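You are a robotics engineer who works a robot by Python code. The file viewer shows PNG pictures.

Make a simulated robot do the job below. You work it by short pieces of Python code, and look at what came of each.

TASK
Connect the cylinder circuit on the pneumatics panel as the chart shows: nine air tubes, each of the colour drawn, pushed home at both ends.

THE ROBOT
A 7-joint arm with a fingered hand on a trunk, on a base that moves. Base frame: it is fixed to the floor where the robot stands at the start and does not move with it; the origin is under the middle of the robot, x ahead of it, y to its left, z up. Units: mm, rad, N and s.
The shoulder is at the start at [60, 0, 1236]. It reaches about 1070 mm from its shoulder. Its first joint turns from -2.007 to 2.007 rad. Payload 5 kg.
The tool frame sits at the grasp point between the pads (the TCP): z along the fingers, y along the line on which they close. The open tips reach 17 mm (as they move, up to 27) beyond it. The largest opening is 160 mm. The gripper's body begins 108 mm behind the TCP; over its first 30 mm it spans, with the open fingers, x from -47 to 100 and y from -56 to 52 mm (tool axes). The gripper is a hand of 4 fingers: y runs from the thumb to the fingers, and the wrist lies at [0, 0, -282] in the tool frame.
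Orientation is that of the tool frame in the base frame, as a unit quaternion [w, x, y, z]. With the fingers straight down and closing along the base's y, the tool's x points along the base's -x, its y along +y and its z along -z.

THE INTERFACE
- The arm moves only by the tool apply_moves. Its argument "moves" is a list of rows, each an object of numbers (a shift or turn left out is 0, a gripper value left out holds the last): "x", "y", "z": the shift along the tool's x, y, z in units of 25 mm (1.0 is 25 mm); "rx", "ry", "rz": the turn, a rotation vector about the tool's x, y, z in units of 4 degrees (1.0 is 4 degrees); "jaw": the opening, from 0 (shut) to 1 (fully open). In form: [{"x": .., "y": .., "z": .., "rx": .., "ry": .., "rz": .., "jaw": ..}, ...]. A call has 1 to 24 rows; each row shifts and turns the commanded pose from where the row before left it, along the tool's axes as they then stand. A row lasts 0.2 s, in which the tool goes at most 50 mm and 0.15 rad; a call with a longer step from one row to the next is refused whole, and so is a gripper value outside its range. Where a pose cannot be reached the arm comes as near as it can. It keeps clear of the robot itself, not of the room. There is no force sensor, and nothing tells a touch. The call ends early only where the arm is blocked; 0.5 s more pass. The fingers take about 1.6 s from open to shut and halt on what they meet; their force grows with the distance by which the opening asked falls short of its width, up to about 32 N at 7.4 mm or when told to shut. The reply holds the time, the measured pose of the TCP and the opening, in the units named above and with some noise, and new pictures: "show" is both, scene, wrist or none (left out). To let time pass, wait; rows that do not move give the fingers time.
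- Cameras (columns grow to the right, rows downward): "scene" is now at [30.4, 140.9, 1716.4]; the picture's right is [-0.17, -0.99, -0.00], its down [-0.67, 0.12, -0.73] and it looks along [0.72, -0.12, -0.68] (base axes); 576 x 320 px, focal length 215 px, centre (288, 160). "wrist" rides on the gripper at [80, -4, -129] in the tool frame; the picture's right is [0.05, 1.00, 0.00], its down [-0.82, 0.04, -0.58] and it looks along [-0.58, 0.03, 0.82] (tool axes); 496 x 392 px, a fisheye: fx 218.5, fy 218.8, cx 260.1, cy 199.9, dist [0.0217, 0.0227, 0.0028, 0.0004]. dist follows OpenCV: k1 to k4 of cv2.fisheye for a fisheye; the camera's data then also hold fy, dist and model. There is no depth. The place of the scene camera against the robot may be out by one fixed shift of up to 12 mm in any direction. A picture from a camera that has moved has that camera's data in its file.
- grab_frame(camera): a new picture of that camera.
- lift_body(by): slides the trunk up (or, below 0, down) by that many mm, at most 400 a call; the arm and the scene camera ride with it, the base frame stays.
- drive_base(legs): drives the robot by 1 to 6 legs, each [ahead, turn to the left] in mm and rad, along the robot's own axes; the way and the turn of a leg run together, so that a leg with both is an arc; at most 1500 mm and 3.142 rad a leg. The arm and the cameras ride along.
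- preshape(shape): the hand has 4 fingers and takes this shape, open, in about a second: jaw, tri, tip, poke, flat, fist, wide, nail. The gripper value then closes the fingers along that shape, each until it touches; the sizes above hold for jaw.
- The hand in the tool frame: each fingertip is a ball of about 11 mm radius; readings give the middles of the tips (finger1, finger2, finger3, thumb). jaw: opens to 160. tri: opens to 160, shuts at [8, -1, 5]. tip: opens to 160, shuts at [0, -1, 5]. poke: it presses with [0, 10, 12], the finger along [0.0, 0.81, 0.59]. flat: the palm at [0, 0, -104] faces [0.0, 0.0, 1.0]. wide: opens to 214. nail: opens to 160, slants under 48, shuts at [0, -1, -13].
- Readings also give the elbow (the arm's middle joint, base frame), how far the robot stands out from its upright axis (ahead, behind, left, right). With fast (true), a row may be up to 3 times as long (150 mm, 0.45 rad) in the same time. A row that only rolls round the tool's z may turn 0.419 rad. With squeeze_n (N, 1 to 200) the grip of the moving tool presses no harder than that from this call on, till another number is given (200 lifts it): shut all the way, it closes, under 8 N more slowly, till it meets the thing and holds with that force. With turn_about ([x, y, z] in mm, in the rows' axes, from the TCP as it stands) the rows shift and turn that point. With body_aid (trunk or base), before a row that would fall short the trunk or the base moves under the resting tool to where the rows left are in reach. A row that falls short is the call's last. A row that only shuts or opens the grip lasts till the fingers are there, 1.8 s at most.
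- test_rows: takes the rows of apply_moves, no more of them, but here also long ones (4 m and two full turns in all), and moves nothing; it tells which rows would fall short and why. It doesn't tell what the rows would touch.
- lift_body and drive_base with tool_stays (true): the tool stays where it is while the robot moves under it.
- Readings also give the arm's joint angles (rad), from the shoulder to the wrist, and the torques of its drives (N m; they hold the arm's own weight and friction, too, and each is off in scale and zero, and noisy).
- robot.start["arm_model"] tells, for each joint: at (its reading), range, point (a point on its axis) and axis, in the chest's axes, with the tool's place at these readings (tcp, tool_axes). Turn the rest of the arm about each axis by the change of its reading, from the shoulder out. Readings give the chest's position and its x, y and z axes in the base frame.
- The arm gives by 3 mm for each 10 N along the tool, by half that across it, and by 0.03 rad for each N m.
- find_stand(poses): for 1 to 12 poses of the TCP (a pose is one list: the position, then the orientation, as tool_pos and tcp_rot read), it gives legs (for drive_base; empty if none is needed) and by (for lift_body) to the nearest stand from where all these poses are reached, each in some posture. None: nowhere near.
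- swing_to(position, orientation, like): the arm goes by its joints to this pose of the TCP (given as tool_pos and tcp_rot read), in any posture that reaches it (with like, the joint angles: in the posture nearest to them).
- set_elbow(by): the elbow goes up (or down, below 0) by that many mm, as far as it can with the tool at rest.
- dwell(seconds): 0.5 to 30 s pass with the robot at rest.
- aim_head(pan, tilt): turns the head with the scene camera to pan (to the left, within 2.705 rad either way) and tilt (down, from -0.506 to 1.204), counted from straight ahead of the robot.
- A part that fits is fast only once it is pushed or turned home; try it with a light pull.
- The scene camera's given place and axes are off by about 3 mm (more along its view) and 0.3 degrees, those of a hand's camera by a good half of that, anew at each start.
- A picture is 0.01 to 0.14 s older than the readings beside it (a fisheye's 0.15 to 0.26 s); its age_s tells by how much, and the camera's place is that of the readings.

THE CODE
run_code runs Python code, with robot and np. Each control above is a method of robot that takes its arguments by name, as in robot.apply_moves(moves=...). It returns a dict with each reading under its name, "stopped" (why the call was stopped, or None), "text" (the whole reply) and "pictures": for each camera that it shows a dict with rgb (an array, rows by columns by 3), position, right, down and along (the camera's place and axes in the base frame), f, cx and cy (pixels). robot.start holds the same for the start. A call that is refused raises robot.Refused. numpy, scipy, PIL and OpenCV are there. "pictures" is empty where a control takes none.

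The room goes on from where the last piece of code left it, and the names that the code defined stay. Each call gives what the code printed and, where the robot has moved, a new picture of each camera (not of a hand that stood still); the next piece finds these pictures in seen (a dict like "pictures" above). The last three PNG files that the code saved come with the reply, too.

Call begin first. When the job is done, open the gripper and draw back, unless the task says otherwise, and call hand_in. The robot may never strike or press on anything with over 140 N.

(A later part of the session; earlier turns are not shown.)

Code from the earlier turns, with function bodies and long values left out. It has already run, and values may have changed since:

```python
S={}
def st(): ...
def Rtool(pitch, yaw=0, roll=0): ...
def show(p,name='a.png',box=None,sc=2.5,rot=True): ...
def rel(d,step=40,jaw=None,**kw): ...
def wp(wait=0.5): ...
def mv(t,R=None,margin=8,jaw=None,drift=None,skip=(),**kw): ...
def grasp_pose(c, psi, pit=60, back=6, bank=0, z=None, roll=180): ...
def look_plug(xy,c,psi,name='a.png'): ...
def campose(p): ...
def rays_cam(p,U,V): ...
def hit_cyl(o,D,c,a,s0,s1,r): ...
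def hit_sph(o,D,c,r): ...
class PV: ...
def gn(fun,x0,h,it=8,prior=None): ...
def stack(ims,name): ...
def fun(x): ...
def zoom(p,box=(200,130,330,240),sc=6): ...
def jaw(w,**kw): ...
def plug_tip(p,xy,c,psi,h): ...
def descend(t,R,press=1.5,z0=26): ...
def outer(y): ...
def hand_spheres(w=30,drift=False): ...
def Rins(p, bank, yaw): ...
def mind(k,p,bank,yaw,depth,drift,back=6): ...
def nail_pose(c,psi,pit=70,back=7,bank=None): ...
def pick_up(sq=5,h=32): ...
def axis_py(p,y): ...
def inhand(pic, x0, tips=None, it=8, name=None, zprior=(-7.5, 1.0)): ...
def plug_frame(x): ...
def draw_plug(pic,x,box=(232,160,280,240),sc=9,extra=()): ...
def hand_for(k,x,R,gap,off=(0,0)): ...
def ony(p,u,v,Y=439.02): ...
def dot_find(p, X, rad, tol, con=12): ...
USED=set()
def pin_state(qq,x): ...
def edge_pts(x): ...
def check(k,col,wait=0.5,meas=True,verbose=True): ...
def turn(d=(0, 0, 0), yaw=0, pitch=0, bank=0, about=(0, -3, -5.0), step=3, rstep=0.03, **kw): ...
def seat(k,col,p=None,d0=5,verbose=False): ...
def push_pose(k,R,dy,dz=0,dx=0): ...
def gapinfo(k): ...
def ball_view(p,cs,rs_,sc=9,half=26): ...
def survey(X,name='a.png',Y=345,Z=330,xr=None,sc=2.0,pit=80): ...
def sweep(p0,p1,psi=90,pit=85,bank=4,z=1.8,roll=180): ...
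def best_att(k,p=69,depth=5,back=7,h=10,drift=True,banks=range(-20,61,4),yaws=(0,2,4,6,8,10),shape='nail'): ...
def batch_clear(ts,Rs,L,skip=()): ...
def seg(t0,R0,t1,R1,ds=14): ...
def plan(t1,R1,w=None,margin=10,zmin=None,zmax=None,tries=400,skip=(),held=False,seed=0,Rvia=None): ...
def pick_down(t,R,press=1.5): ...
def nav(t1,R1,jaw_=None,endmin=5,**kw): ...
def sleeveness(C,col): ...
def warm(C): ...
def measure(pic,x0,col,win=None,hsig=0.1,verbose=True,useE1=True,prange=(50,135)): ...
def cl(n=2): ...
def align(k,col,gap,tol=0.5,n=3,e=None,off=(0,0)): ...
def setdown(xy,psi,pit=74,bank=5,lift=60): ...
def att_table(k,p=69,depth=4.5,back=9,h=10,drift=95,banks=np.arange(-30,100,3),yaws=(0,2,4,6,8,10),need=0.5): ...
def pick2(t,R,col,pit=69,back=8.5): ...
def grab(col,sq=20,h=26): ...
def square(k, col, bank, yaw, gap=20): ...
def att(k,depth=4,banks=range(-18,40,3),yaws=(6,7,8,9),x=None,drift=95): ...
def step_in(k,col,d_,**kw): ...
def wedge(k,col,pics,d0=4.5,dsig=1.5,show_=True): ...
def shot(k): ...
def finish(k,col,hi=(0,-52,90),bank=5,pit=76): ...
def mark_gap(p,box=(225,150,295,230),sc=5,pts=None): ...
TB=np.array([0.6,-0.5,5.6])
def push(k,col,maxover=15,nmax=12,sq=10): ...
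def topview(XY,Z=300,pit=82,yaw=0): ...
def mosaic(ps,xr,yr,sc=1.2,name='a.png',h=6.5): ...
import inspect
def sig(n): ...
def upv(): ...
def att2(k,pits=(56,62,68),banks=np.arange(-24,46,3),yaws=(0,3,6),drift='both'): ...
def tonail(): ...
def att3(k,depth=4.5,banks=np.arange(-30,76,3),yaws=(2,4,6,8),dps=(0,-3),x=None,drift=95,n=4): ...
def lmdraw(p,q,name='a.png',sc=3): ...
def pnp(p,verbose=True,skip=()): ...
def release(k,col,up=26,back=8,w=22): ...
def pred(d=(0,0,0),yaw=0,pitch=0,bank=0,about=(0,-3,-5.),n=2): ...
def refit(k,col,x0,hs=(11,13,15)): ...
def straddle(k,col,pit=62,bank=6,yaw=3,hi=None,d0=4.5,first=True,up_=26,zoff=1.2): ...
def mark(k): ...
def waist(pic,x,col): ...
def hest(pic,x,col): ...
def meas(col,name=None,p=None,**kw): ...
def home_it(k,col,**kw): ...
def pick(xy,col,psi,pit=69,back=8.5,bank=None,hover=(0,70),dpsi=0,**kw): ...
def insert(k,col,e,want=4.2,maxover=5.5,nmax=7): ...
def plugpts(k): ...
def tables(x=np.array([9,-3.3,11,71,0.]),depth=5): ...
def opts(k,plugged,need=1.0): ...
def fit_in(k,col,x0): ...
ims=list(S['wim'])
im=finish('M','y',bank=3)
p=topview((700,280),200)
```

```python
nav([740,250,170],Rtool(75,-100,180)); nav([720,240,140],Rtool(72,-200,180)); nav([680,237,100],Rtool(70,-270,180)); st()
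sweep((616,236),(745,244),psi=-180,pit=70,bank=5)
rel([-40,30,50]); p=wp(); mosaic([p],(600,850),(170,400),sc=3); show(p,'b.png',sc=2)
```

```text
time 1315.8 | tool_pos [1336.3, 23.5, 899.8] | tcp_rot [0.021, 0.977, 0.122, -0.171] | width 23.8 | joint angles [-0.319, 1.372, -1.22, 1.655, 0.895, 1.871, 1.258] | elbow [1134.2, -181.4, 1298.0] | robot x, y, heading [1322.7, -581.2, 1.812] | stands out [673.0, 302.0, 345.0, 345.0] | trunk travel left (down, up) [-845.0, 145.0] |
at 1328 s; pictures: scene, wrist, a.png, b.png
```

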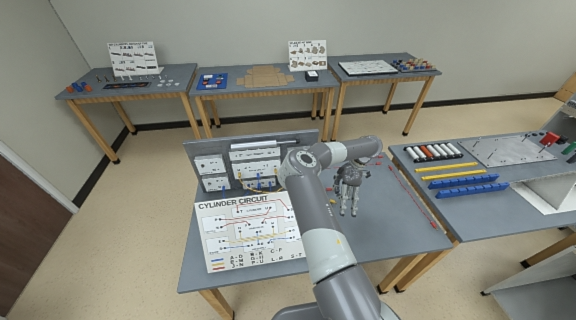

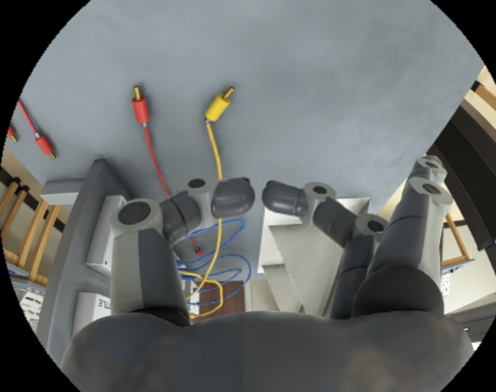

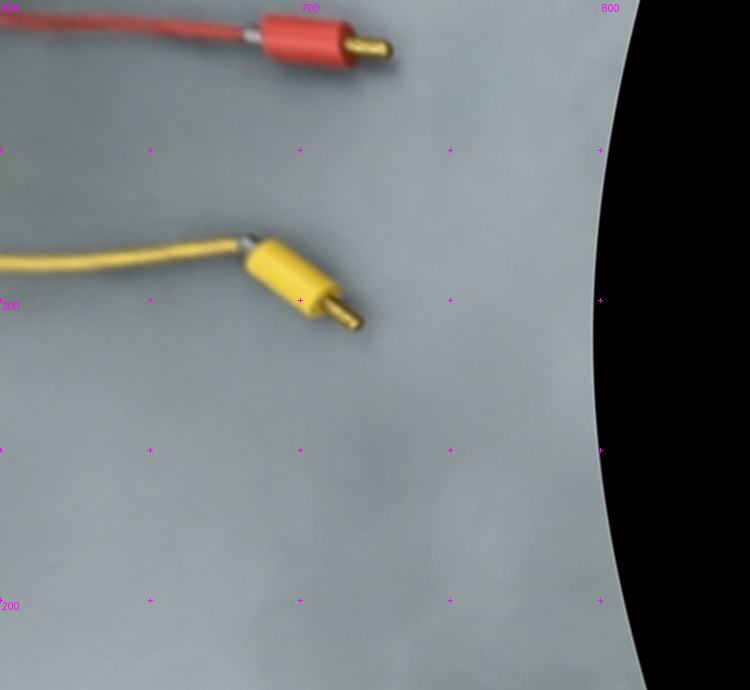

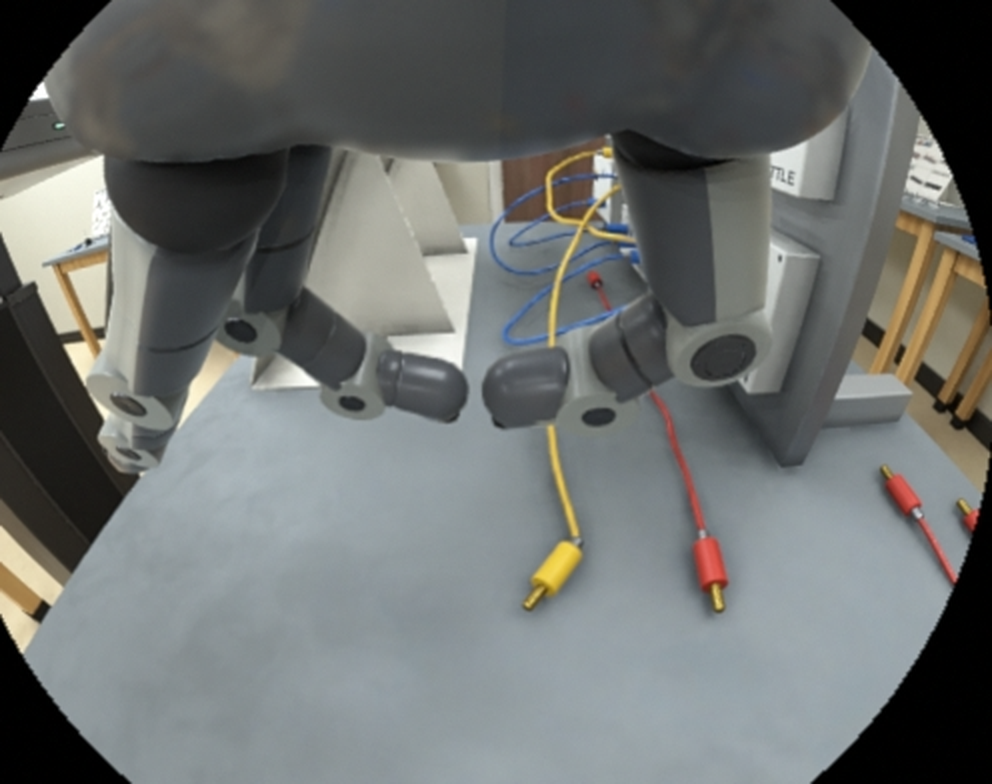

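```python
nav([720,280,130],Rtool(72,-200,180))
pick((698,307),'y',-36,pit=68,back=9); i0=S['im']
im=grab('y',sq=24,h=28); i1=meas('y',prange=(58,85)); stack([i0,i1],'b.png')
```

```text
plug [700.5 300.9] -36.2 29.0 13.8
clear [(27.6, 'fore', 'strut445'), (29.2, 'cam', 'k3')]
down [0.8 0.4 0.1] [ 2.3 -1.3 -0.1] [-4.46, -28.92, -10.06, -5.53, 0.33, -0.89, 0.01]
plug in hand [ 7.9 -2.7  9.  67.9  0.1] res [ 0.4 -2.4 -2.1  2.2] w 7.5 19.7
(1340.4, 8.2, [[30, 118, -9], [0, 12, -12], [-30, 114, -6], [0, -18, -15]])
(1342.7, 6.1, [[31, 111, -4], [1, 12, -11], [-30, 111, -4], [0, -18, -14]])
(1344.6, 4.6, [[30, 95, 4], [0, 12, -11], [-30, 95, 4], [0, -17, -13]])
plug in hand [ 8.8 -3.3 10.  68.1  0.1] res [ 0.5 -3.  -2.1  2.3] w 7.1 21.1
waist 8.5 h 8.9 width 4.6
plug in hand [ 7.4 -3.3  8.9 67.8  0.1] res [ 0.5 -3.  -2.1  2.3] w 7.0 21.0
at 1345 s; pictures: scene, wrist, a.png, b.png
```

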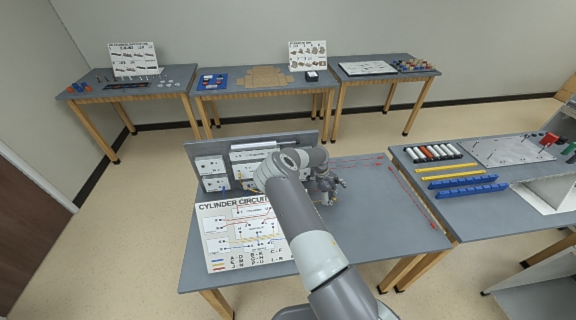

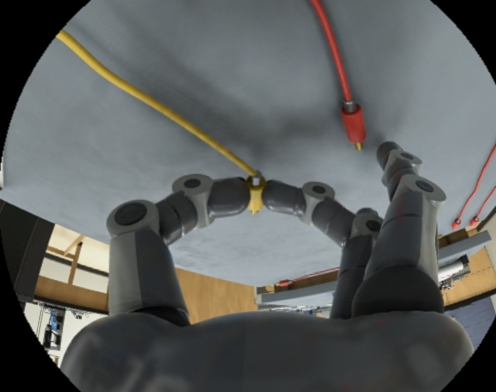

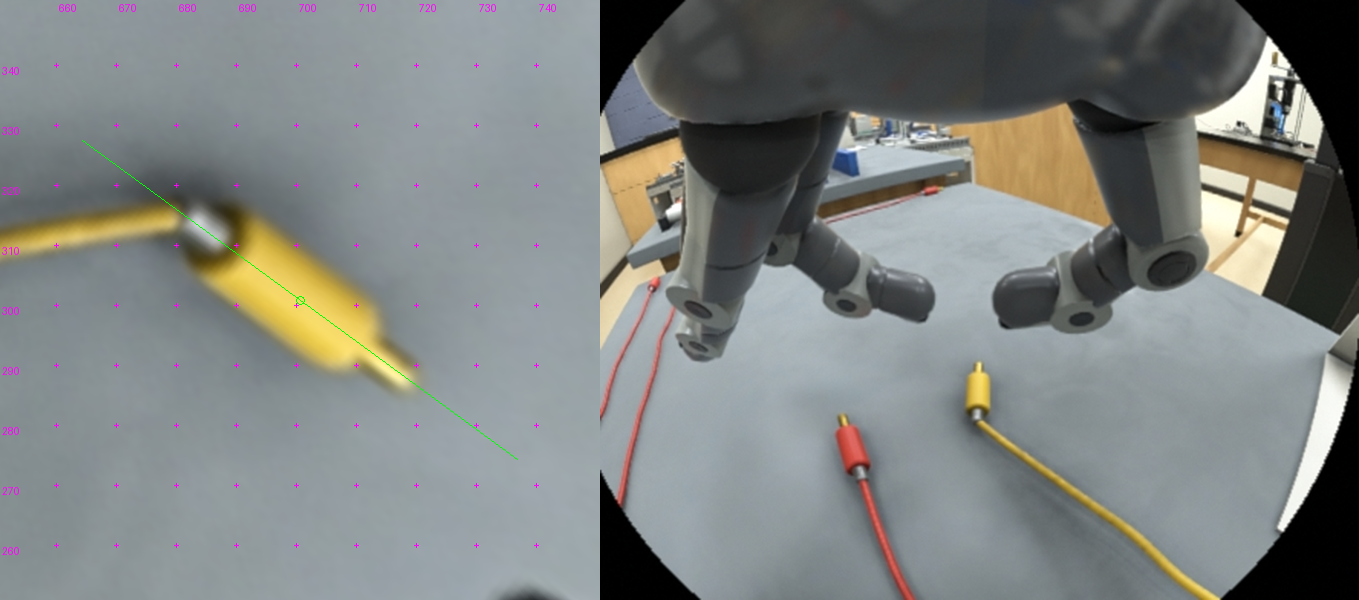

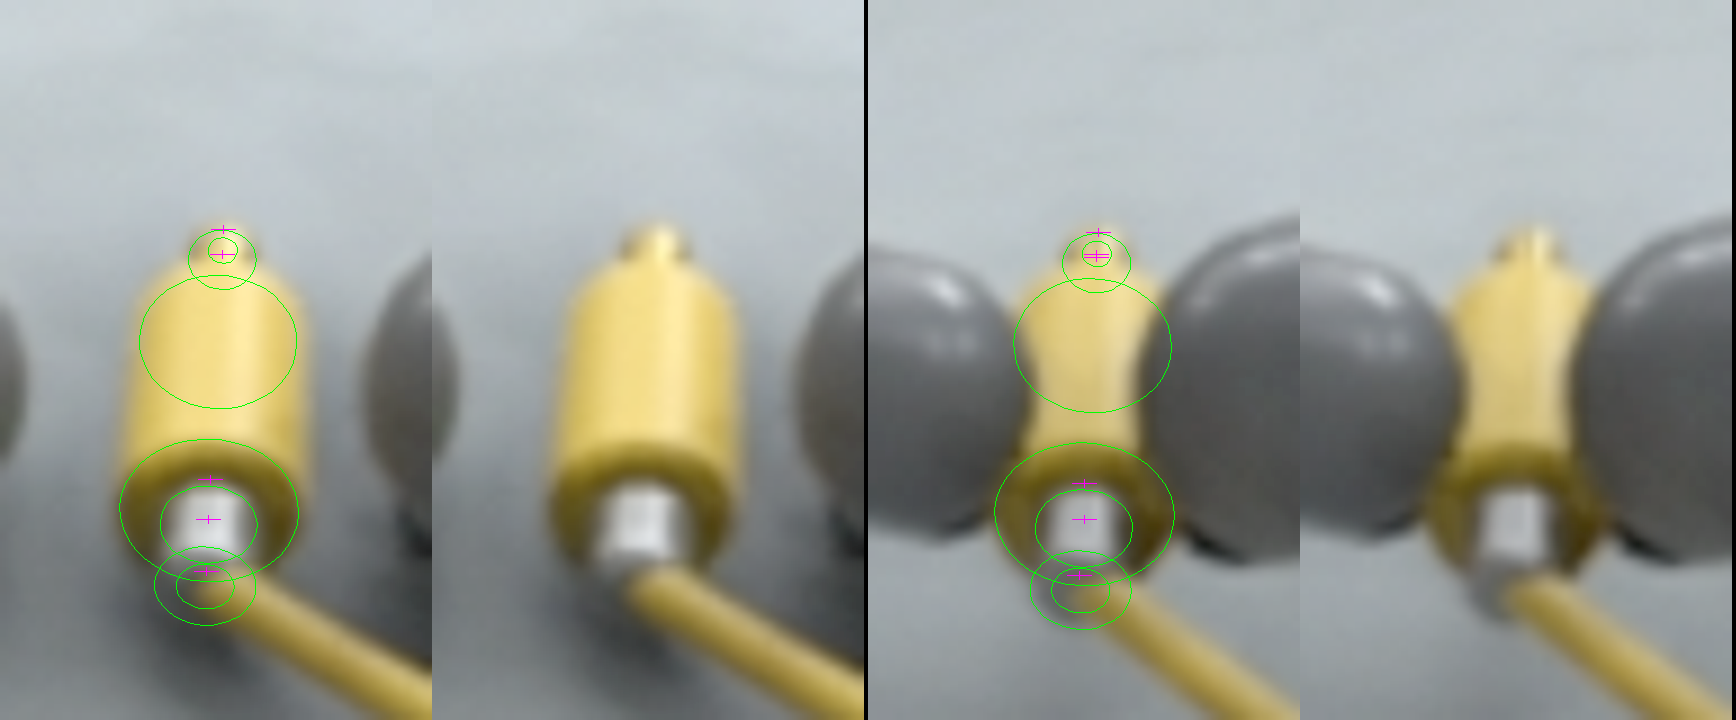

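```python
mv([690,305,90],step=12,skip=('table',))
nav([680,310,170],Rtool(68,-70,180),step=15,rstep=0.08,held=True)
nav([610,350,225],Rtool(68,-15,180),step=15,rstep=0.08,held=True)
nav([480,365,235],Rins(68,0,0),step=15,rstep=0.08,held=True)
nav([300,365,235],Rins(68,0,3),step=15,rstep=0.08,held=True); show(wp(),'c.png',sc=2)
nav([170,370,185],Rins(68,-3,7),step=15,rstep=0.08,held=True)
i0=meas('y',prange=(58,85)); att3('E',banks=np.arange(-14,30,2),yaws=(6,7,8,9),dps=(0,)); show(S['pic'],'a.png',sc=2); stack([i0],'b.png'); st()
```

```text
via [[653.0, 319.0, 198.0]]
waist 7.4 h 10.3 width 3.8
plug in hand [ 7.3 -3.3 10.3 69.4  0. ] res [ 0.3 -1.  -1.3  1.3] w 7.6 20.3
E dp 0 yaw 6 [(20, 1.3), (22, -0.4), (18, -0.8), (-4, -1.5)] [(1.3, 'f3', 'thrL'), (1.3, 'th', 'ferH')]
E dp 0 yaw 7 [(20, 0.1), (18, 0.1), (24, -0.2), (22, -0.3)] [(0.1, 'th', 'ferH'), (2.6, 'f3', 'start')]
E dp 0 yaw 8 [(-2, 0.5), (-4, 0.5), (0, 0.5), (-6, 0.4)] [(0.5, 'f3', 'start'), (6.4, 'th', 'plugH')]
E dp 0 yaw 9 [(-2, 1.7), (-4, 1.7), (0, 1.6), (-6, 1.6)] [(1.7, 'f3', 'start'), (5.4, 'th', 'plugH')]
time 1362.6 | tool_pos [806.8, 28.6, 986.2] | tcp_rot [-0.125, 0.812, -0.552, -0.141] | width 3.8 | joint angles [-0.744, 0.88, -0.284, 1.374, -0.159, 0.684, -1.297] | elbow [1043.5, -337.0, 1453.2] | robot x, y, heading [1322.7, -581.2, 1.812] | stands out [750.0, 302.0, 460.0, 345.0] | trunk travel left (down, up) [-845.0, 145.0] |
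at 1363 s; pictures: scene, wrist, c.png, a.png, b.png
```

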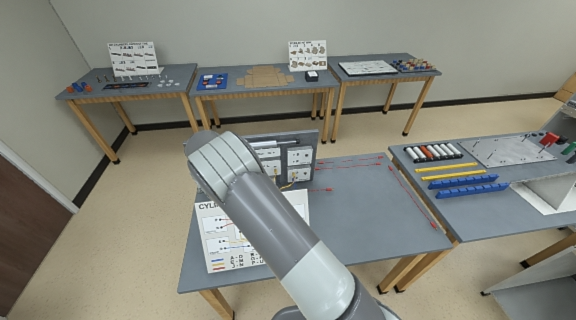

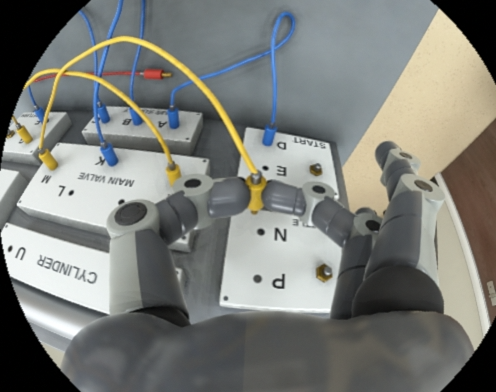

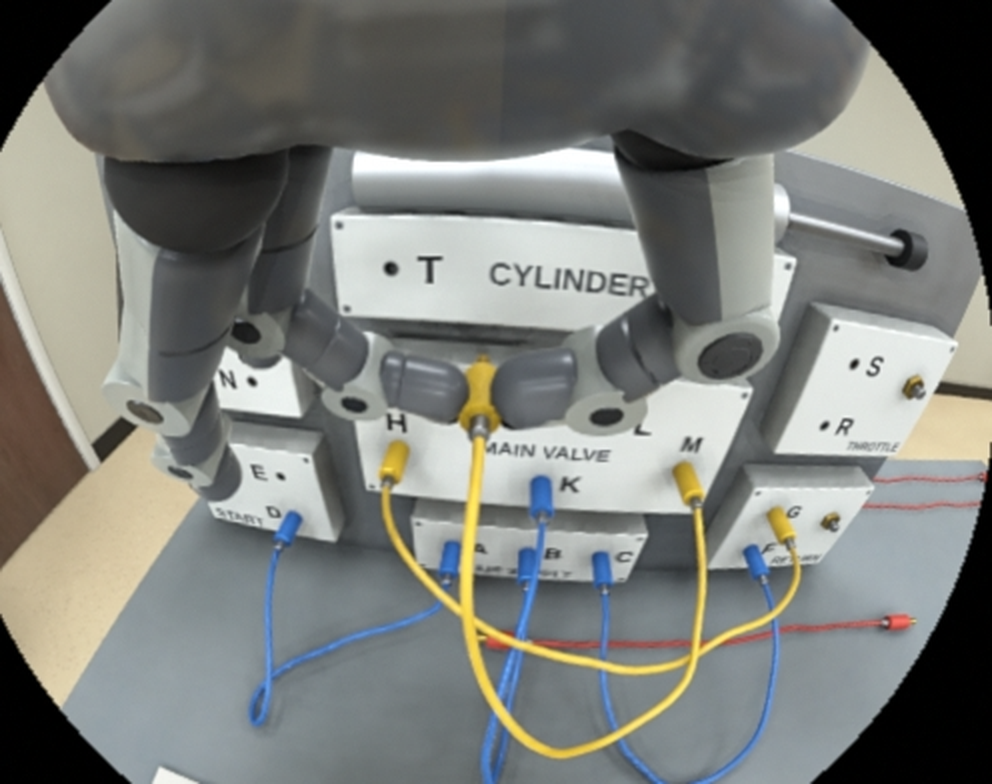

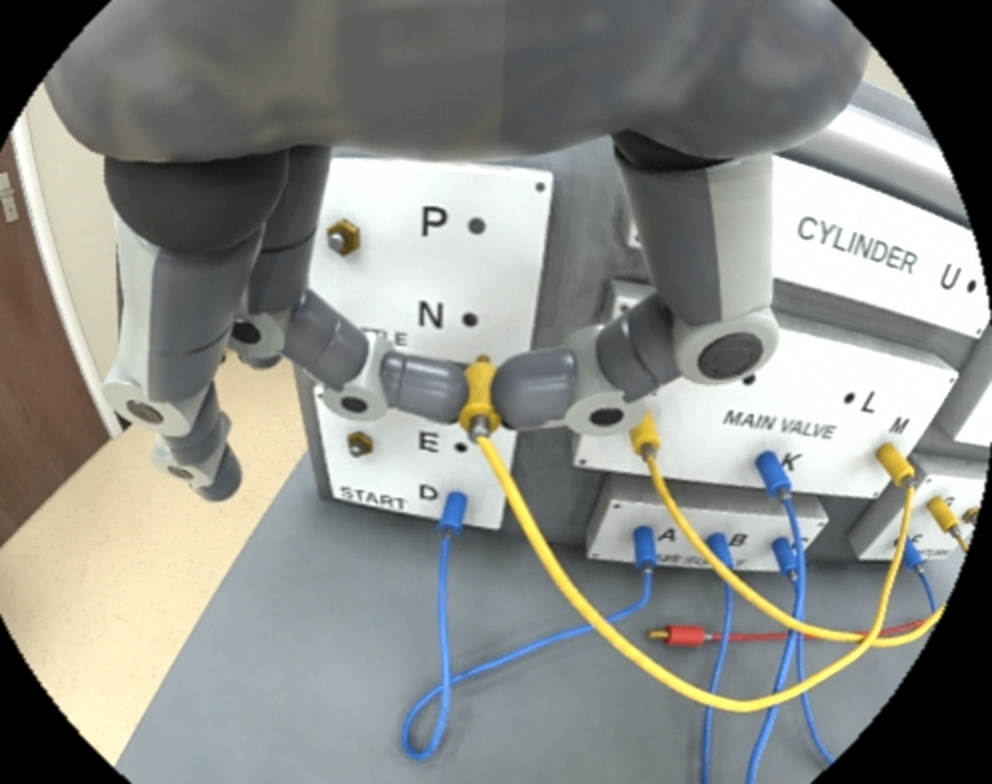

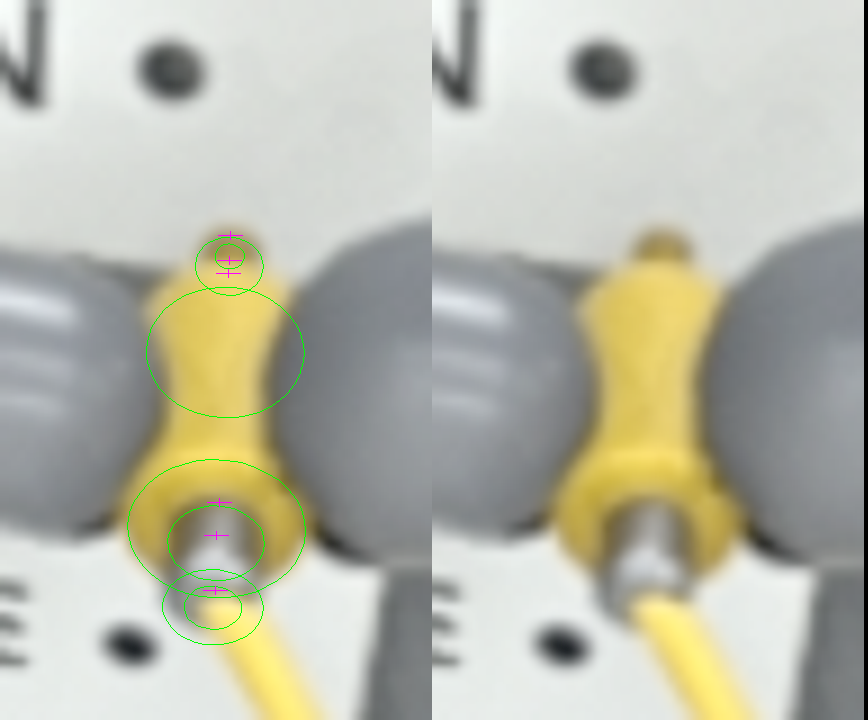

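```python
S['h']=12.; S['x'][0]+=2.0
e,ax=square('E','y',-3,7.5,gap=26); print(cl(3))
e,ax=align('E','y',15); i0=S['im'][120:680,80:370]; _=pnp(S['pic'])
ims=insert('E','y',e,want=5.5,nmax=4); stack(ims,'c.png')
```

```text
tip-port [ -1.02 -24.79  -2.87] axis yaw,up [7.9 0.6] (3.8, [[30, 93, 4], [0, 12, -11], [-30, 95, 6], [0, -17, -13]]) [-4.32, -33.52, -3.49, -9.81, 0.24, -0.99, -0.15]
[(25.5, 'th', 'ferH'), (29.5, 'th', 'plugH'), (29.6, 'f3', 'start')]
  tip-port [ -1.   -24.95  -2.81] axis yaw,up [7.9 0.6] (3.8, [[30, 93, 4], [0, 12, -11], [-30, 95, 6], [0, -17, -13]]) [-4.04, -32.47, -3.76, -11.93, 0.27, -0.91, -0.09]
  tip-port [ -0.07 -14.96   0.21] axis yaw,up [8.  0.5] (3.8, [[30, 93, 4], [0, 12, -11], [-30, 95, 6], [0, -17, -13]]) [-4.23, -33.54, -4.53, -10.55, 0.19, -0.99, -0.18]
x [ 9.4 -3.4 12.  70.2  0.2] [(18.2, 'th', 'ferH'), (19.8, 'f3', 'start')]
pnp [-1.3  0.  -1.1] {'E': 0.1, 'J': 0.1, 'L': 0.0, 'start11': 0.3, 'air00': 0.2, 'air01': 0.3}
[-0.1 -4.6  0.4]
[ 0.3 -1.5 -0.4]
[0.3 0.6 0. ] ov0.3 j6 0.1 w3.8 | d 3.0 tilt 3.1 x[11.1 -3.4 13.9 73.3  0.3] (4.9, 'f3', 'start') yw0
[-0.1  2.7  0.3] ov0.6 j6 -0.4 w3.8 | d 5.1 tilt 2.6 x[11.3 -3.4 13.7 72.8  0.7] (3.4, 'f3', 'start') yw0
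[0.  4.7 0.1] ov1.0 j6 -0.8 w3.9 | d 6.1 tilt 2.0 x[10.4 -3.3 13.1 72.2  1.1] (1.6, 'f3', 'start') yw0
at 1374 s; pictures: scene, wrist, c.png
```

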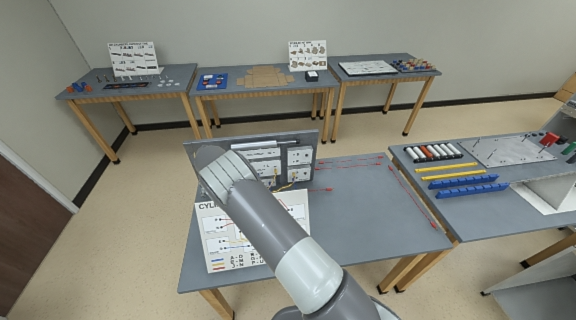

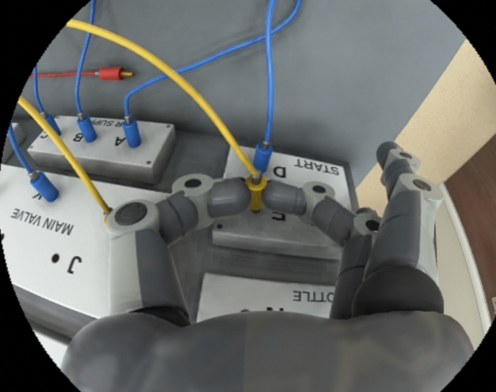

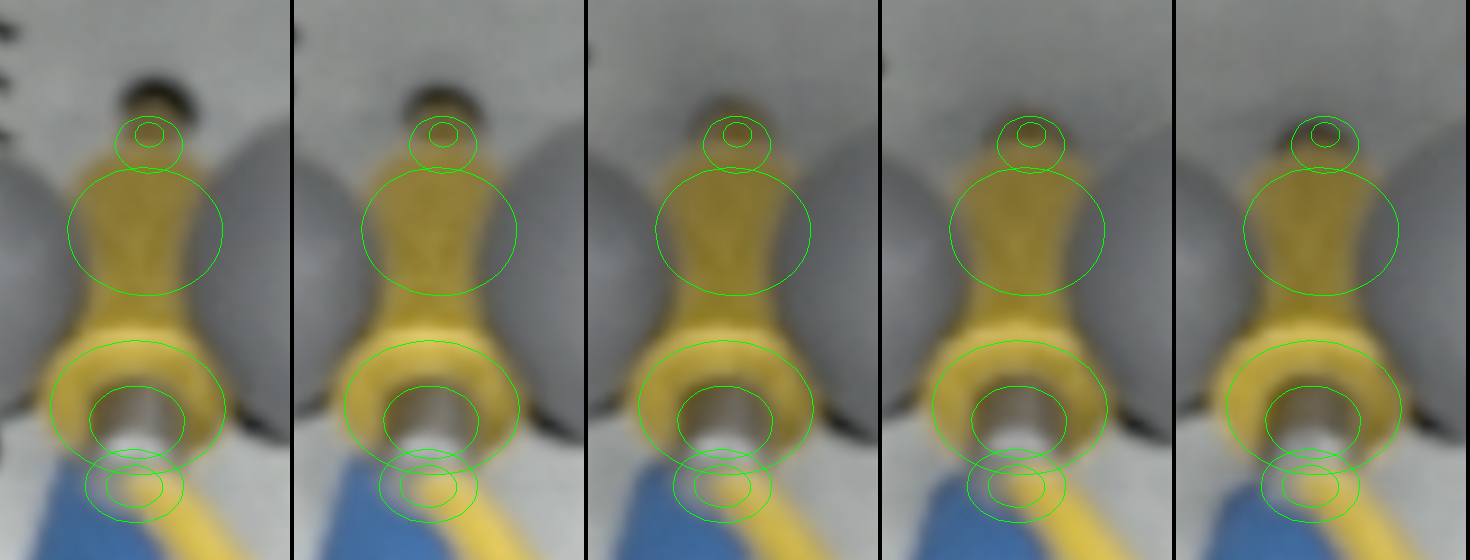

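```python
print(cl(4)); S['over']=1.0; ims=release('E','y',w=14,back=10); stack(ims,'b.png'); show(S['pic'],'a.png',sc=2); att2('E',pits=(62,))
```

```text
[(1.6, 'f3', 'start'), (8.9, 'th', 'plugH'), (9.2, 'th', 'ferH'), (13.1, 'f3', 'thrL')]
wedge E d,dx,dz [ 4.   2.9 -9.2] misfit 0.01
E pit 62 yaw 0 [(15, 1.4), (18, -0.3), (12, -0.8), (21, -1.9), (-9, -2.7)]
E pit 62 yaw 3 [(15, 5.5), (18, 4.4), (12, 2.7), (-9, 1.7), (-6, 1.7)]
E pit 62 yaw 6 [(15, 9.7), (18, 7.9), (12, 6.9), (-9, 6.5), (-6, 6.4)]
at 1378 s; pictures: scene, wrist, b.png, a.png
```

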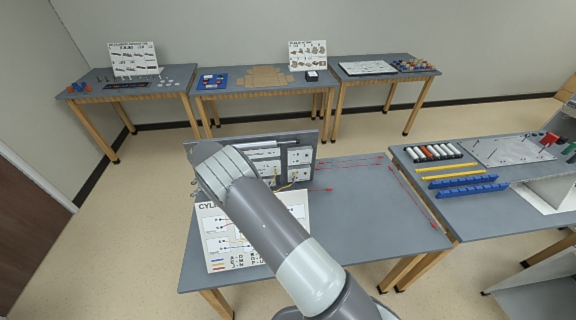

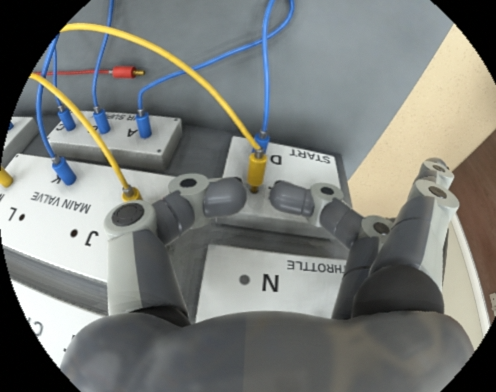

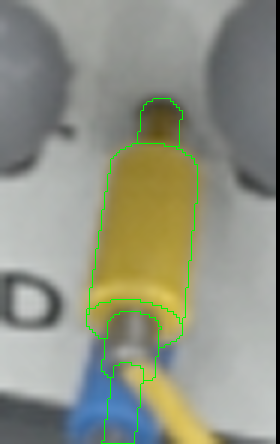

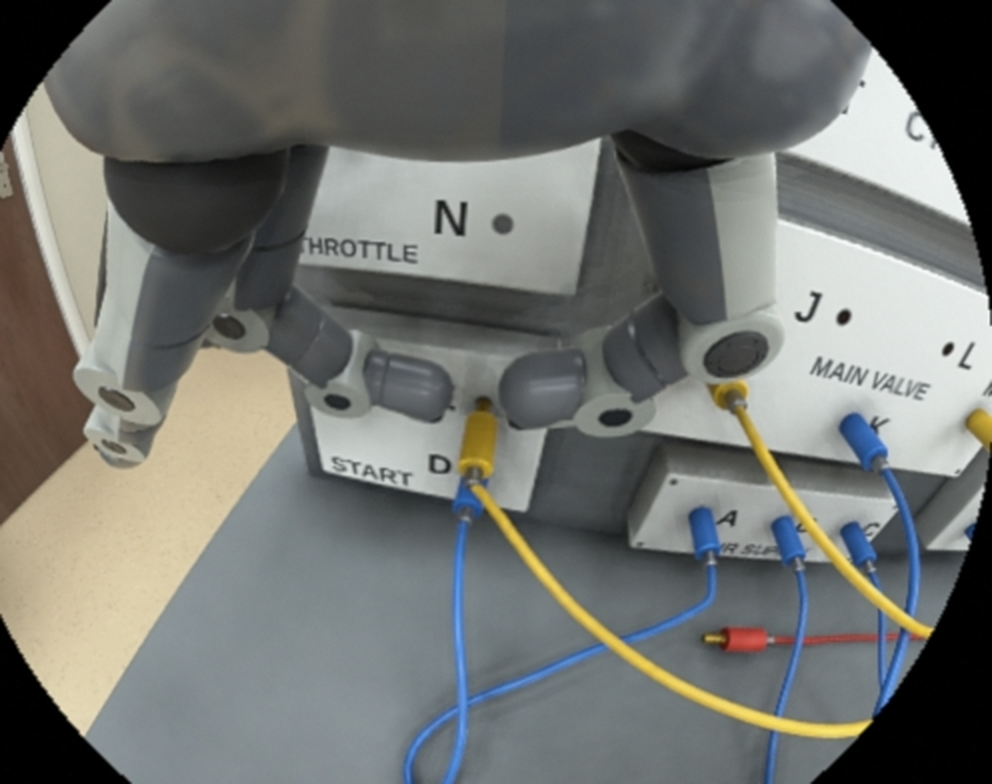

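```python
psrc=inspect.getsource(push)
psrc=psrc.replace("adv=last=3. if over<maxover-3 else max(0,maxover-over)","adv=last=3. if over<maxover-3 else max(0,maxover-over)\n        if np.hypot(g[0],g[2])>4.5: adv=last=min(adv,1.2)").replace("maxover=15,nmax=12","maxover=17,nmax=16"); exec(psrc); PUSH_SRC=psrc
ims=straddle('E','y',pit=63,bank=-6,yaw=5,d0=4.,dy=48.5,zoff=1.5); stack(ims,'b.png'); show(S['pic'],'a.png',sc=2)
```

```text
wedge E d,dx,dz [ 3.9  3.3 -9.5] misfit 0.01
wedge E d,dx,dz [ 4.   3.  -7.6] misfit 0.02
wedge E d,dx,dz [ 4.   3.1 -8.4] misfit 0.02
wedge E d,dx,dz [ 3.9  3.2 -7.7] misfit 0.02
gap [  3.6 -44.4  -9.2] want [  4.  -44.6  -8.1] [(24.4, 'f2tip', 'ferD'), (25.2, 'f2tip', 'plugD')]
at 1390 s; pictures: scene, wrist, b.png, a.png
```

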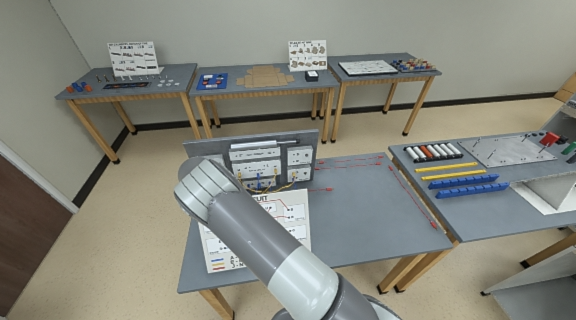

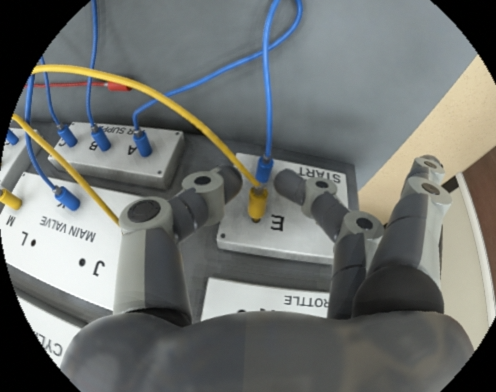

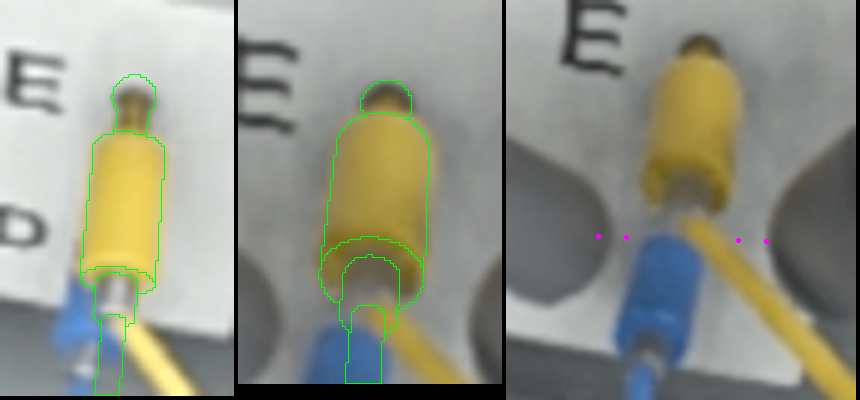

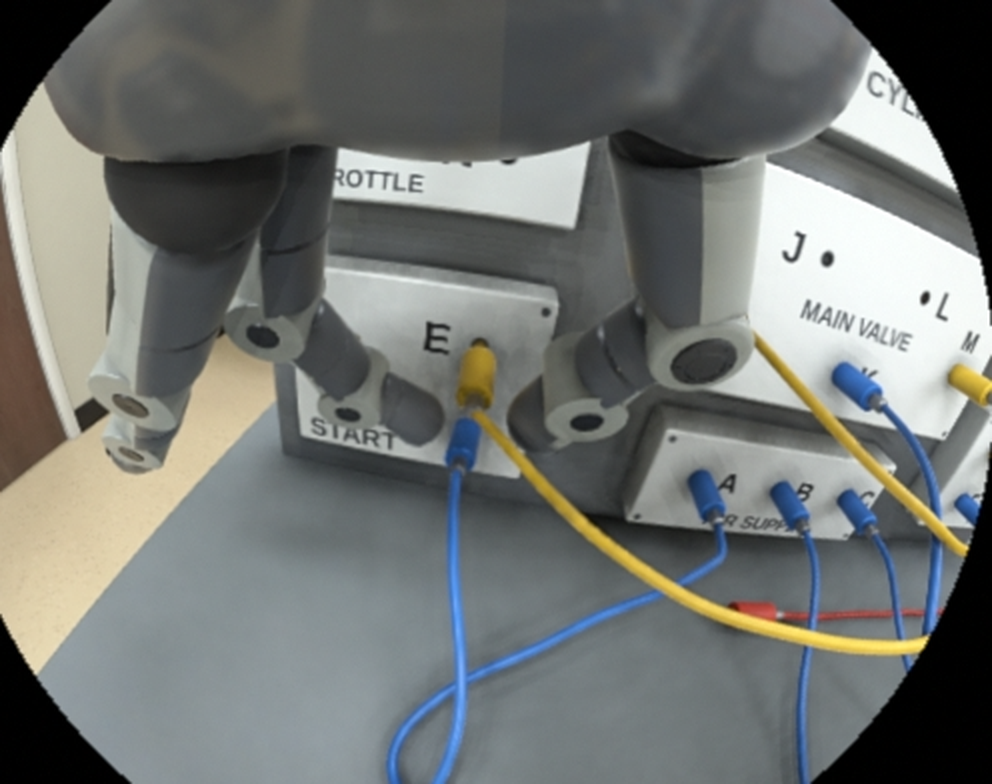

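```python
turn([0,1.0,0.9]); shot('E'); home_it('E','y',bank=3)
```

```text
clamp w 5.4 [  3.5 -43.9  -8.5]
(2.5,-43.3,-3.2) ov1 w5.4 j-1.0 | (1.0,-42.3,-1.8) ov3 w5.5 j-2.0 | (0.1,-40.9,-1.2) ov5 w5.5 j-3.1 | (0.1,-40.6,-0.6) ov7 w5.9 j-4.4 | (0.2,-40.0,-0.9) ov10 w5.8 j-5.6 | (-0.1,-39.5,-1.3) ov12 w6.4 j-6.6 | (-0.2,-39.0,-1.2) ov15 w6.2 j-7.8 | (-0.5,-38.3,-1.8) ov16 w7.0 j-8.3 | (-0.5,-38.0,-1.9) ov17 w7.3 j-8.4 | (-0.5,-37.5,-2.1) ov17 w7.8 j-8.6 (9.1, 'f3', 'start')
NOT home
['A', 'B', 'C', 'D', 'F', 'G', 'H', 'K', 'M']
at 1406 s; pictures: scene, wrist, b.png
```

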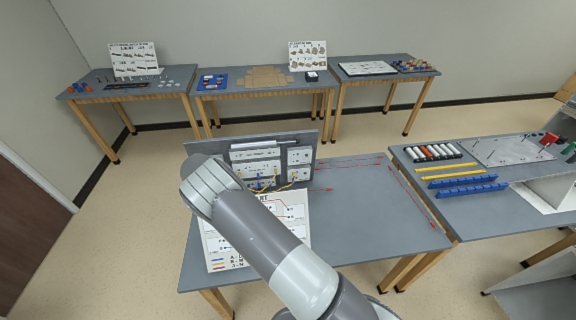

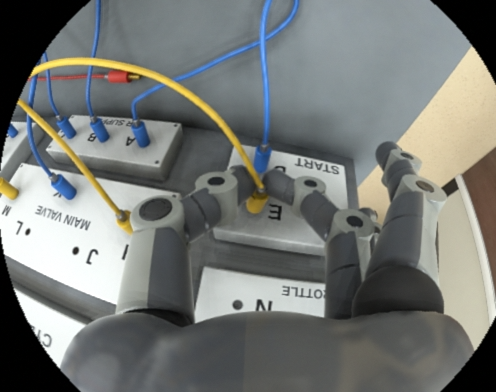

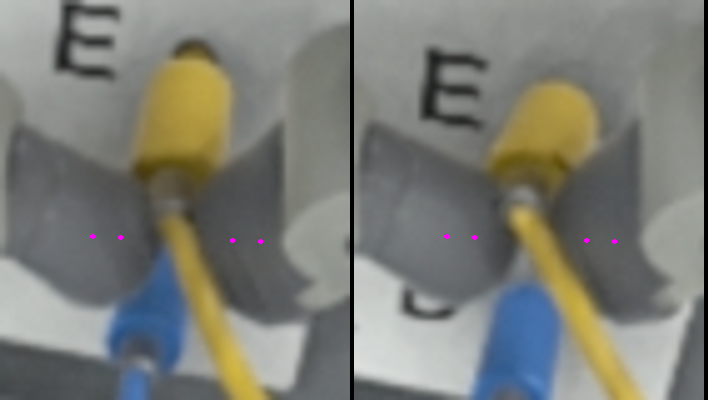

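```python
z,m=wedge('E','y',[(S['pic'],S['qq'])],d0=9,dsig=1.5); ims=list(S['wim'])
turn([0,-S['over']+1,-1],step=3); shot('E'); print(np.round(gapinfo('E'),1),S['r']['joint torques']); jaw(22,squeeze_n=200); S['drift']=False
s1=shot('E'); print(np.round(gapinfo('E'),1)); ims.append(mark_gap(s1[0]))
turn([0,-6,28],step=8); s2=shot('E'); z,m=wedge('E','y',[s1,s2],d0=9,dsig=4); stack(ims+S['wim'],'b.png')
```

```text
wedge E d,dx,dz [ 9.8 -3.7 -0.1] misfit 0.15
[  0.7 -39.   -1.6] [-1.77, -37.87, -9.32, -14.85, -0.56, -2.76, 0.04]
[  0.6 -36.2   1.2]
wedge E d,dx,dz [10.9 -1.8 -4.2] misfit 0.06
at 1411 s; pictures: scene, wrist, b.png
```

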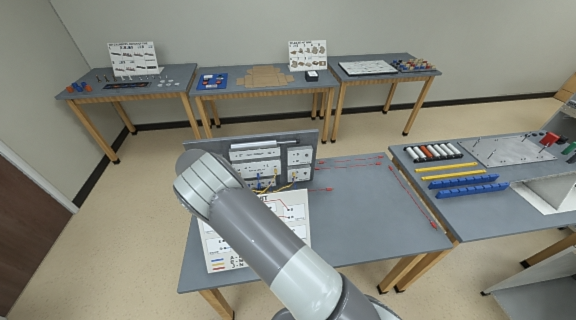

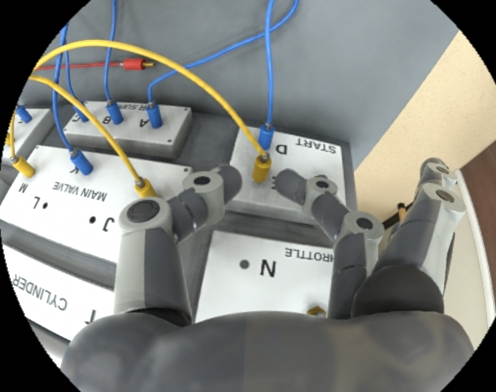

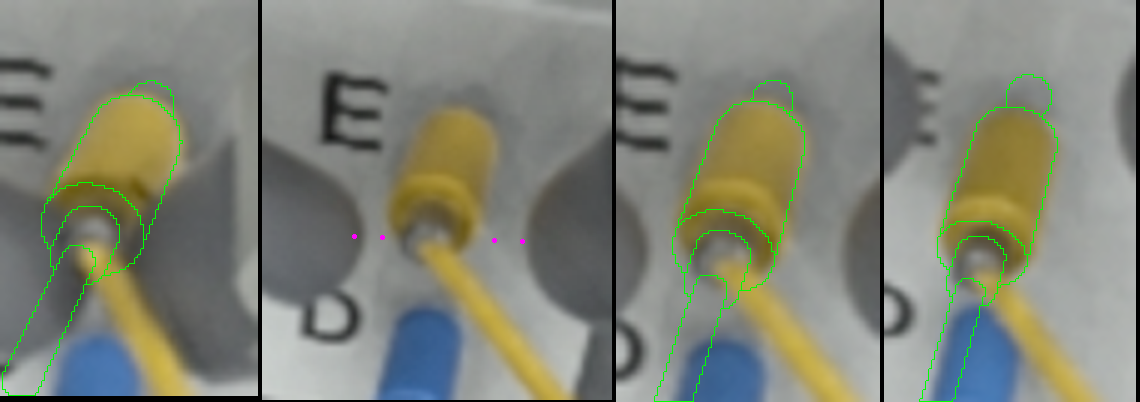

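```python
def push2(k,col,maxover=17,nmax=12,sq=12,clamp=True):
    if clamp:
        g0=gapinfo(k); S['ycmd']=g0[1]; S['j0']=np.array(S['r']['joint torques']); jaw(0,squeeze_n=sq); robot.dwell(seconds=0.8); shot(k); S['drift']=True
    g=gapinfo(k); home=False; log=[]; ims=[mark_gap(S['pic'])]; print('clamp w',S['r']['width'],np.round(g,1))
    if S['r']['width']<1.5: return False,ims
    for i in range(nmax):
        over=S['ycmd']-g[1]; z,m=wedge(k,col,[(S['pic'],S['qq'])],d0=min(g[1]+47.5,14),dsig=0.3)
        if g[1]>-34.3 and over>9: home=True; break
        if g[1]>-29.5 or S['r']['width']<1.5 or S['r']['width']>8.5: break
        lat=np.clip(-0.8*(z[1:]-[0,0.3]),-2,2); adv=2.5 if over<maxover-2.5 else max(0,maxover-over)
        if np.hypot(*z[1:])>3: adv=min(adv,1.)
        turn([lat[0],adv,lat[1]],step=1.5,about=TB); S['ycmd']+=adv; shot(k); g=gapinfo(k)
        print(f"   ({g[0]:.1f},{g[1]:.1f},{g[2]:.1f}) ov{S['ycmd']-g[1]:.0f} w{S['r']['width']} j{S['r']['joint torques'][5]-S['j0'][5]:.1f}",cl(1)[0])
    S['over']=S['ycmd']-g[1]; print('home' if home else 'NOT home'); return home,ims+[mark_gap(S['pic'])]+S['wim']
ims=straddle('E','y',pit=63,bank=-6,yaw=5,d0=10.,dy=49.5,zoff=1.5,first=False); stack(ims,'b.png')
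```

```text
wedge E d,dx,dz [10.1 -1.4 -3.2] misfit 0.03
wedge E d,dx,dz [10.1 -1.3 -1.5] misfit 0.05
wedge E d,dx,dz [10.  -1.5 -2.4] misfit 0.05
wedge E d,dx,dz [ 9.9 -1.4 -1.7] misfit 0.06
gap [ -1.8 -39.1  -1.6] want [ -1.7 -39.4  -0.6] [(23.7, 'thtip', 'start'), (28.3, 'f2tip', 'start')]
at 1417 s; pictures: scene, wrist, b.png
```

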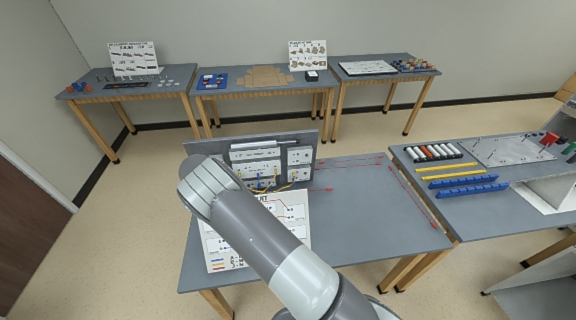

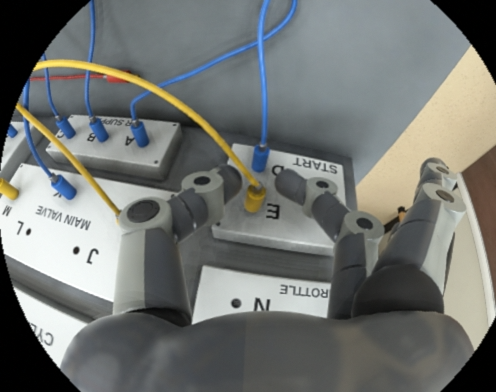

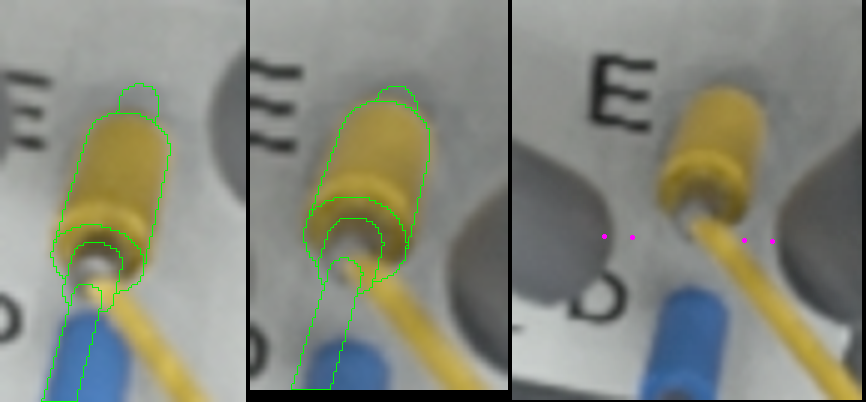

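```python
turn([1.0,0,1.0]); shot('E'); home,ims=push2('E','y',nmax=9); stack(ims,'b.png')
```

```text
clamp w 5.7 [ -0.8 -39.9  -1.3]
wedge E d,dx,dz [ 7.8 -0.9  2. ] misfit 0.16
   (-0.8,-39.6,-2.1) ov3 w6.1 j-1.4 (11.2, 'f3', 'start')
wedge E d,dx,dz [ 8.1 -0.9  1.1] misfit 0.15
   (-0.5,-38.5,-3.1) ov4 w6.1 j-1.8 (10.1, 'f3', 'start')
wedge E d,dx,dz [ 9.3 -1.4 -0.3] misfit 0.13
   (0.0,-37.7,-2.8) ov6 w6.1 j-2.5 (9.3, 'f3', 'start')
wedge E d,dx,dz [10.  -0.3  0.5] misfit 0.13
   (0.1,-36.6,-3.1) ov8 w6.2 j-3.0 (8.4, 'f3', 'start')
wedge E d,dx,dz [11.3 -1.8 -1.5] misfit 0.13
   (0.8,-32.8,-2.8) ov6 w6.1 j-2.7 (4.8, 'f3', 'start')
wedge E d,dx,dz [14.4  1.2  1.1] misfit 0.14
   (0.5,-32.6,-3.5) ov8 w6.2 j-3.5 (4.8, 'f3', 'start')
wedge E d,dx,dz [14.7 -2.9 -3.3] misfit 0.13
   (1.0,-32.5,-3.3) ov9 w6.2 j-3.7 (4.5, 'f3', 'start')
wedge E d,dx,dz [14.6 -2.8 -3.2] misfit 0.13
home
at 1429 s; pictures: scene, wrist, b.png
```

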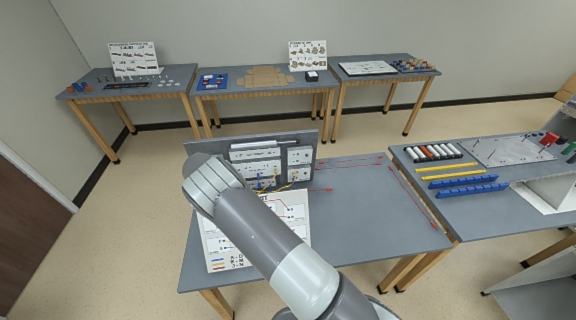

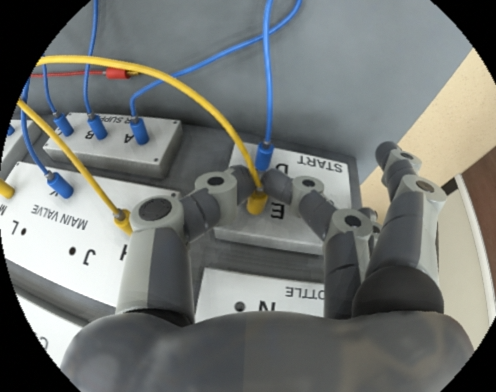

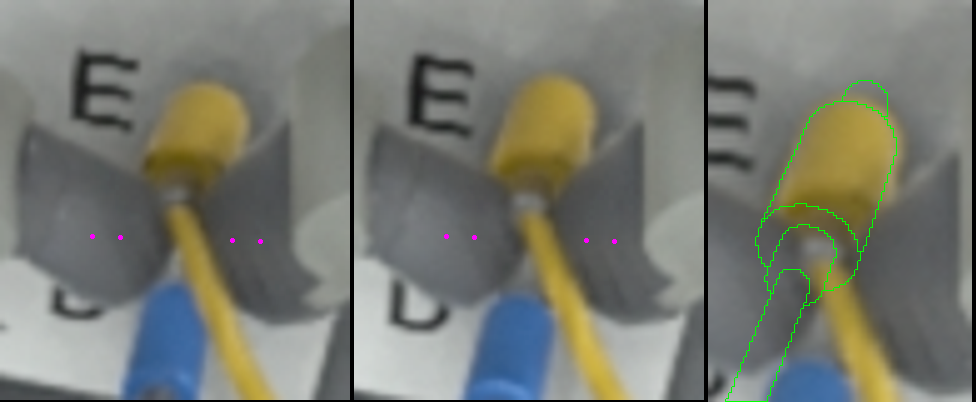

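```python
im=finish('E','y',bank=0,hi=(-6,-58,90)); stack([im]+S['wim'],'b.png'); print(sorted(USED)); S['notube']=False
```

```text
wedge E d,dx,dz [14.9  1.7 -3.4] misfit 0.02
seat E depth 1.8 [ 4.2  1.7 -1.1] view 53
['A', 'B', 'C', 'D', 'F', 'G', 'H', 'K', 'M']
at 1435 s; pictures: scene, wrist, b.png
```

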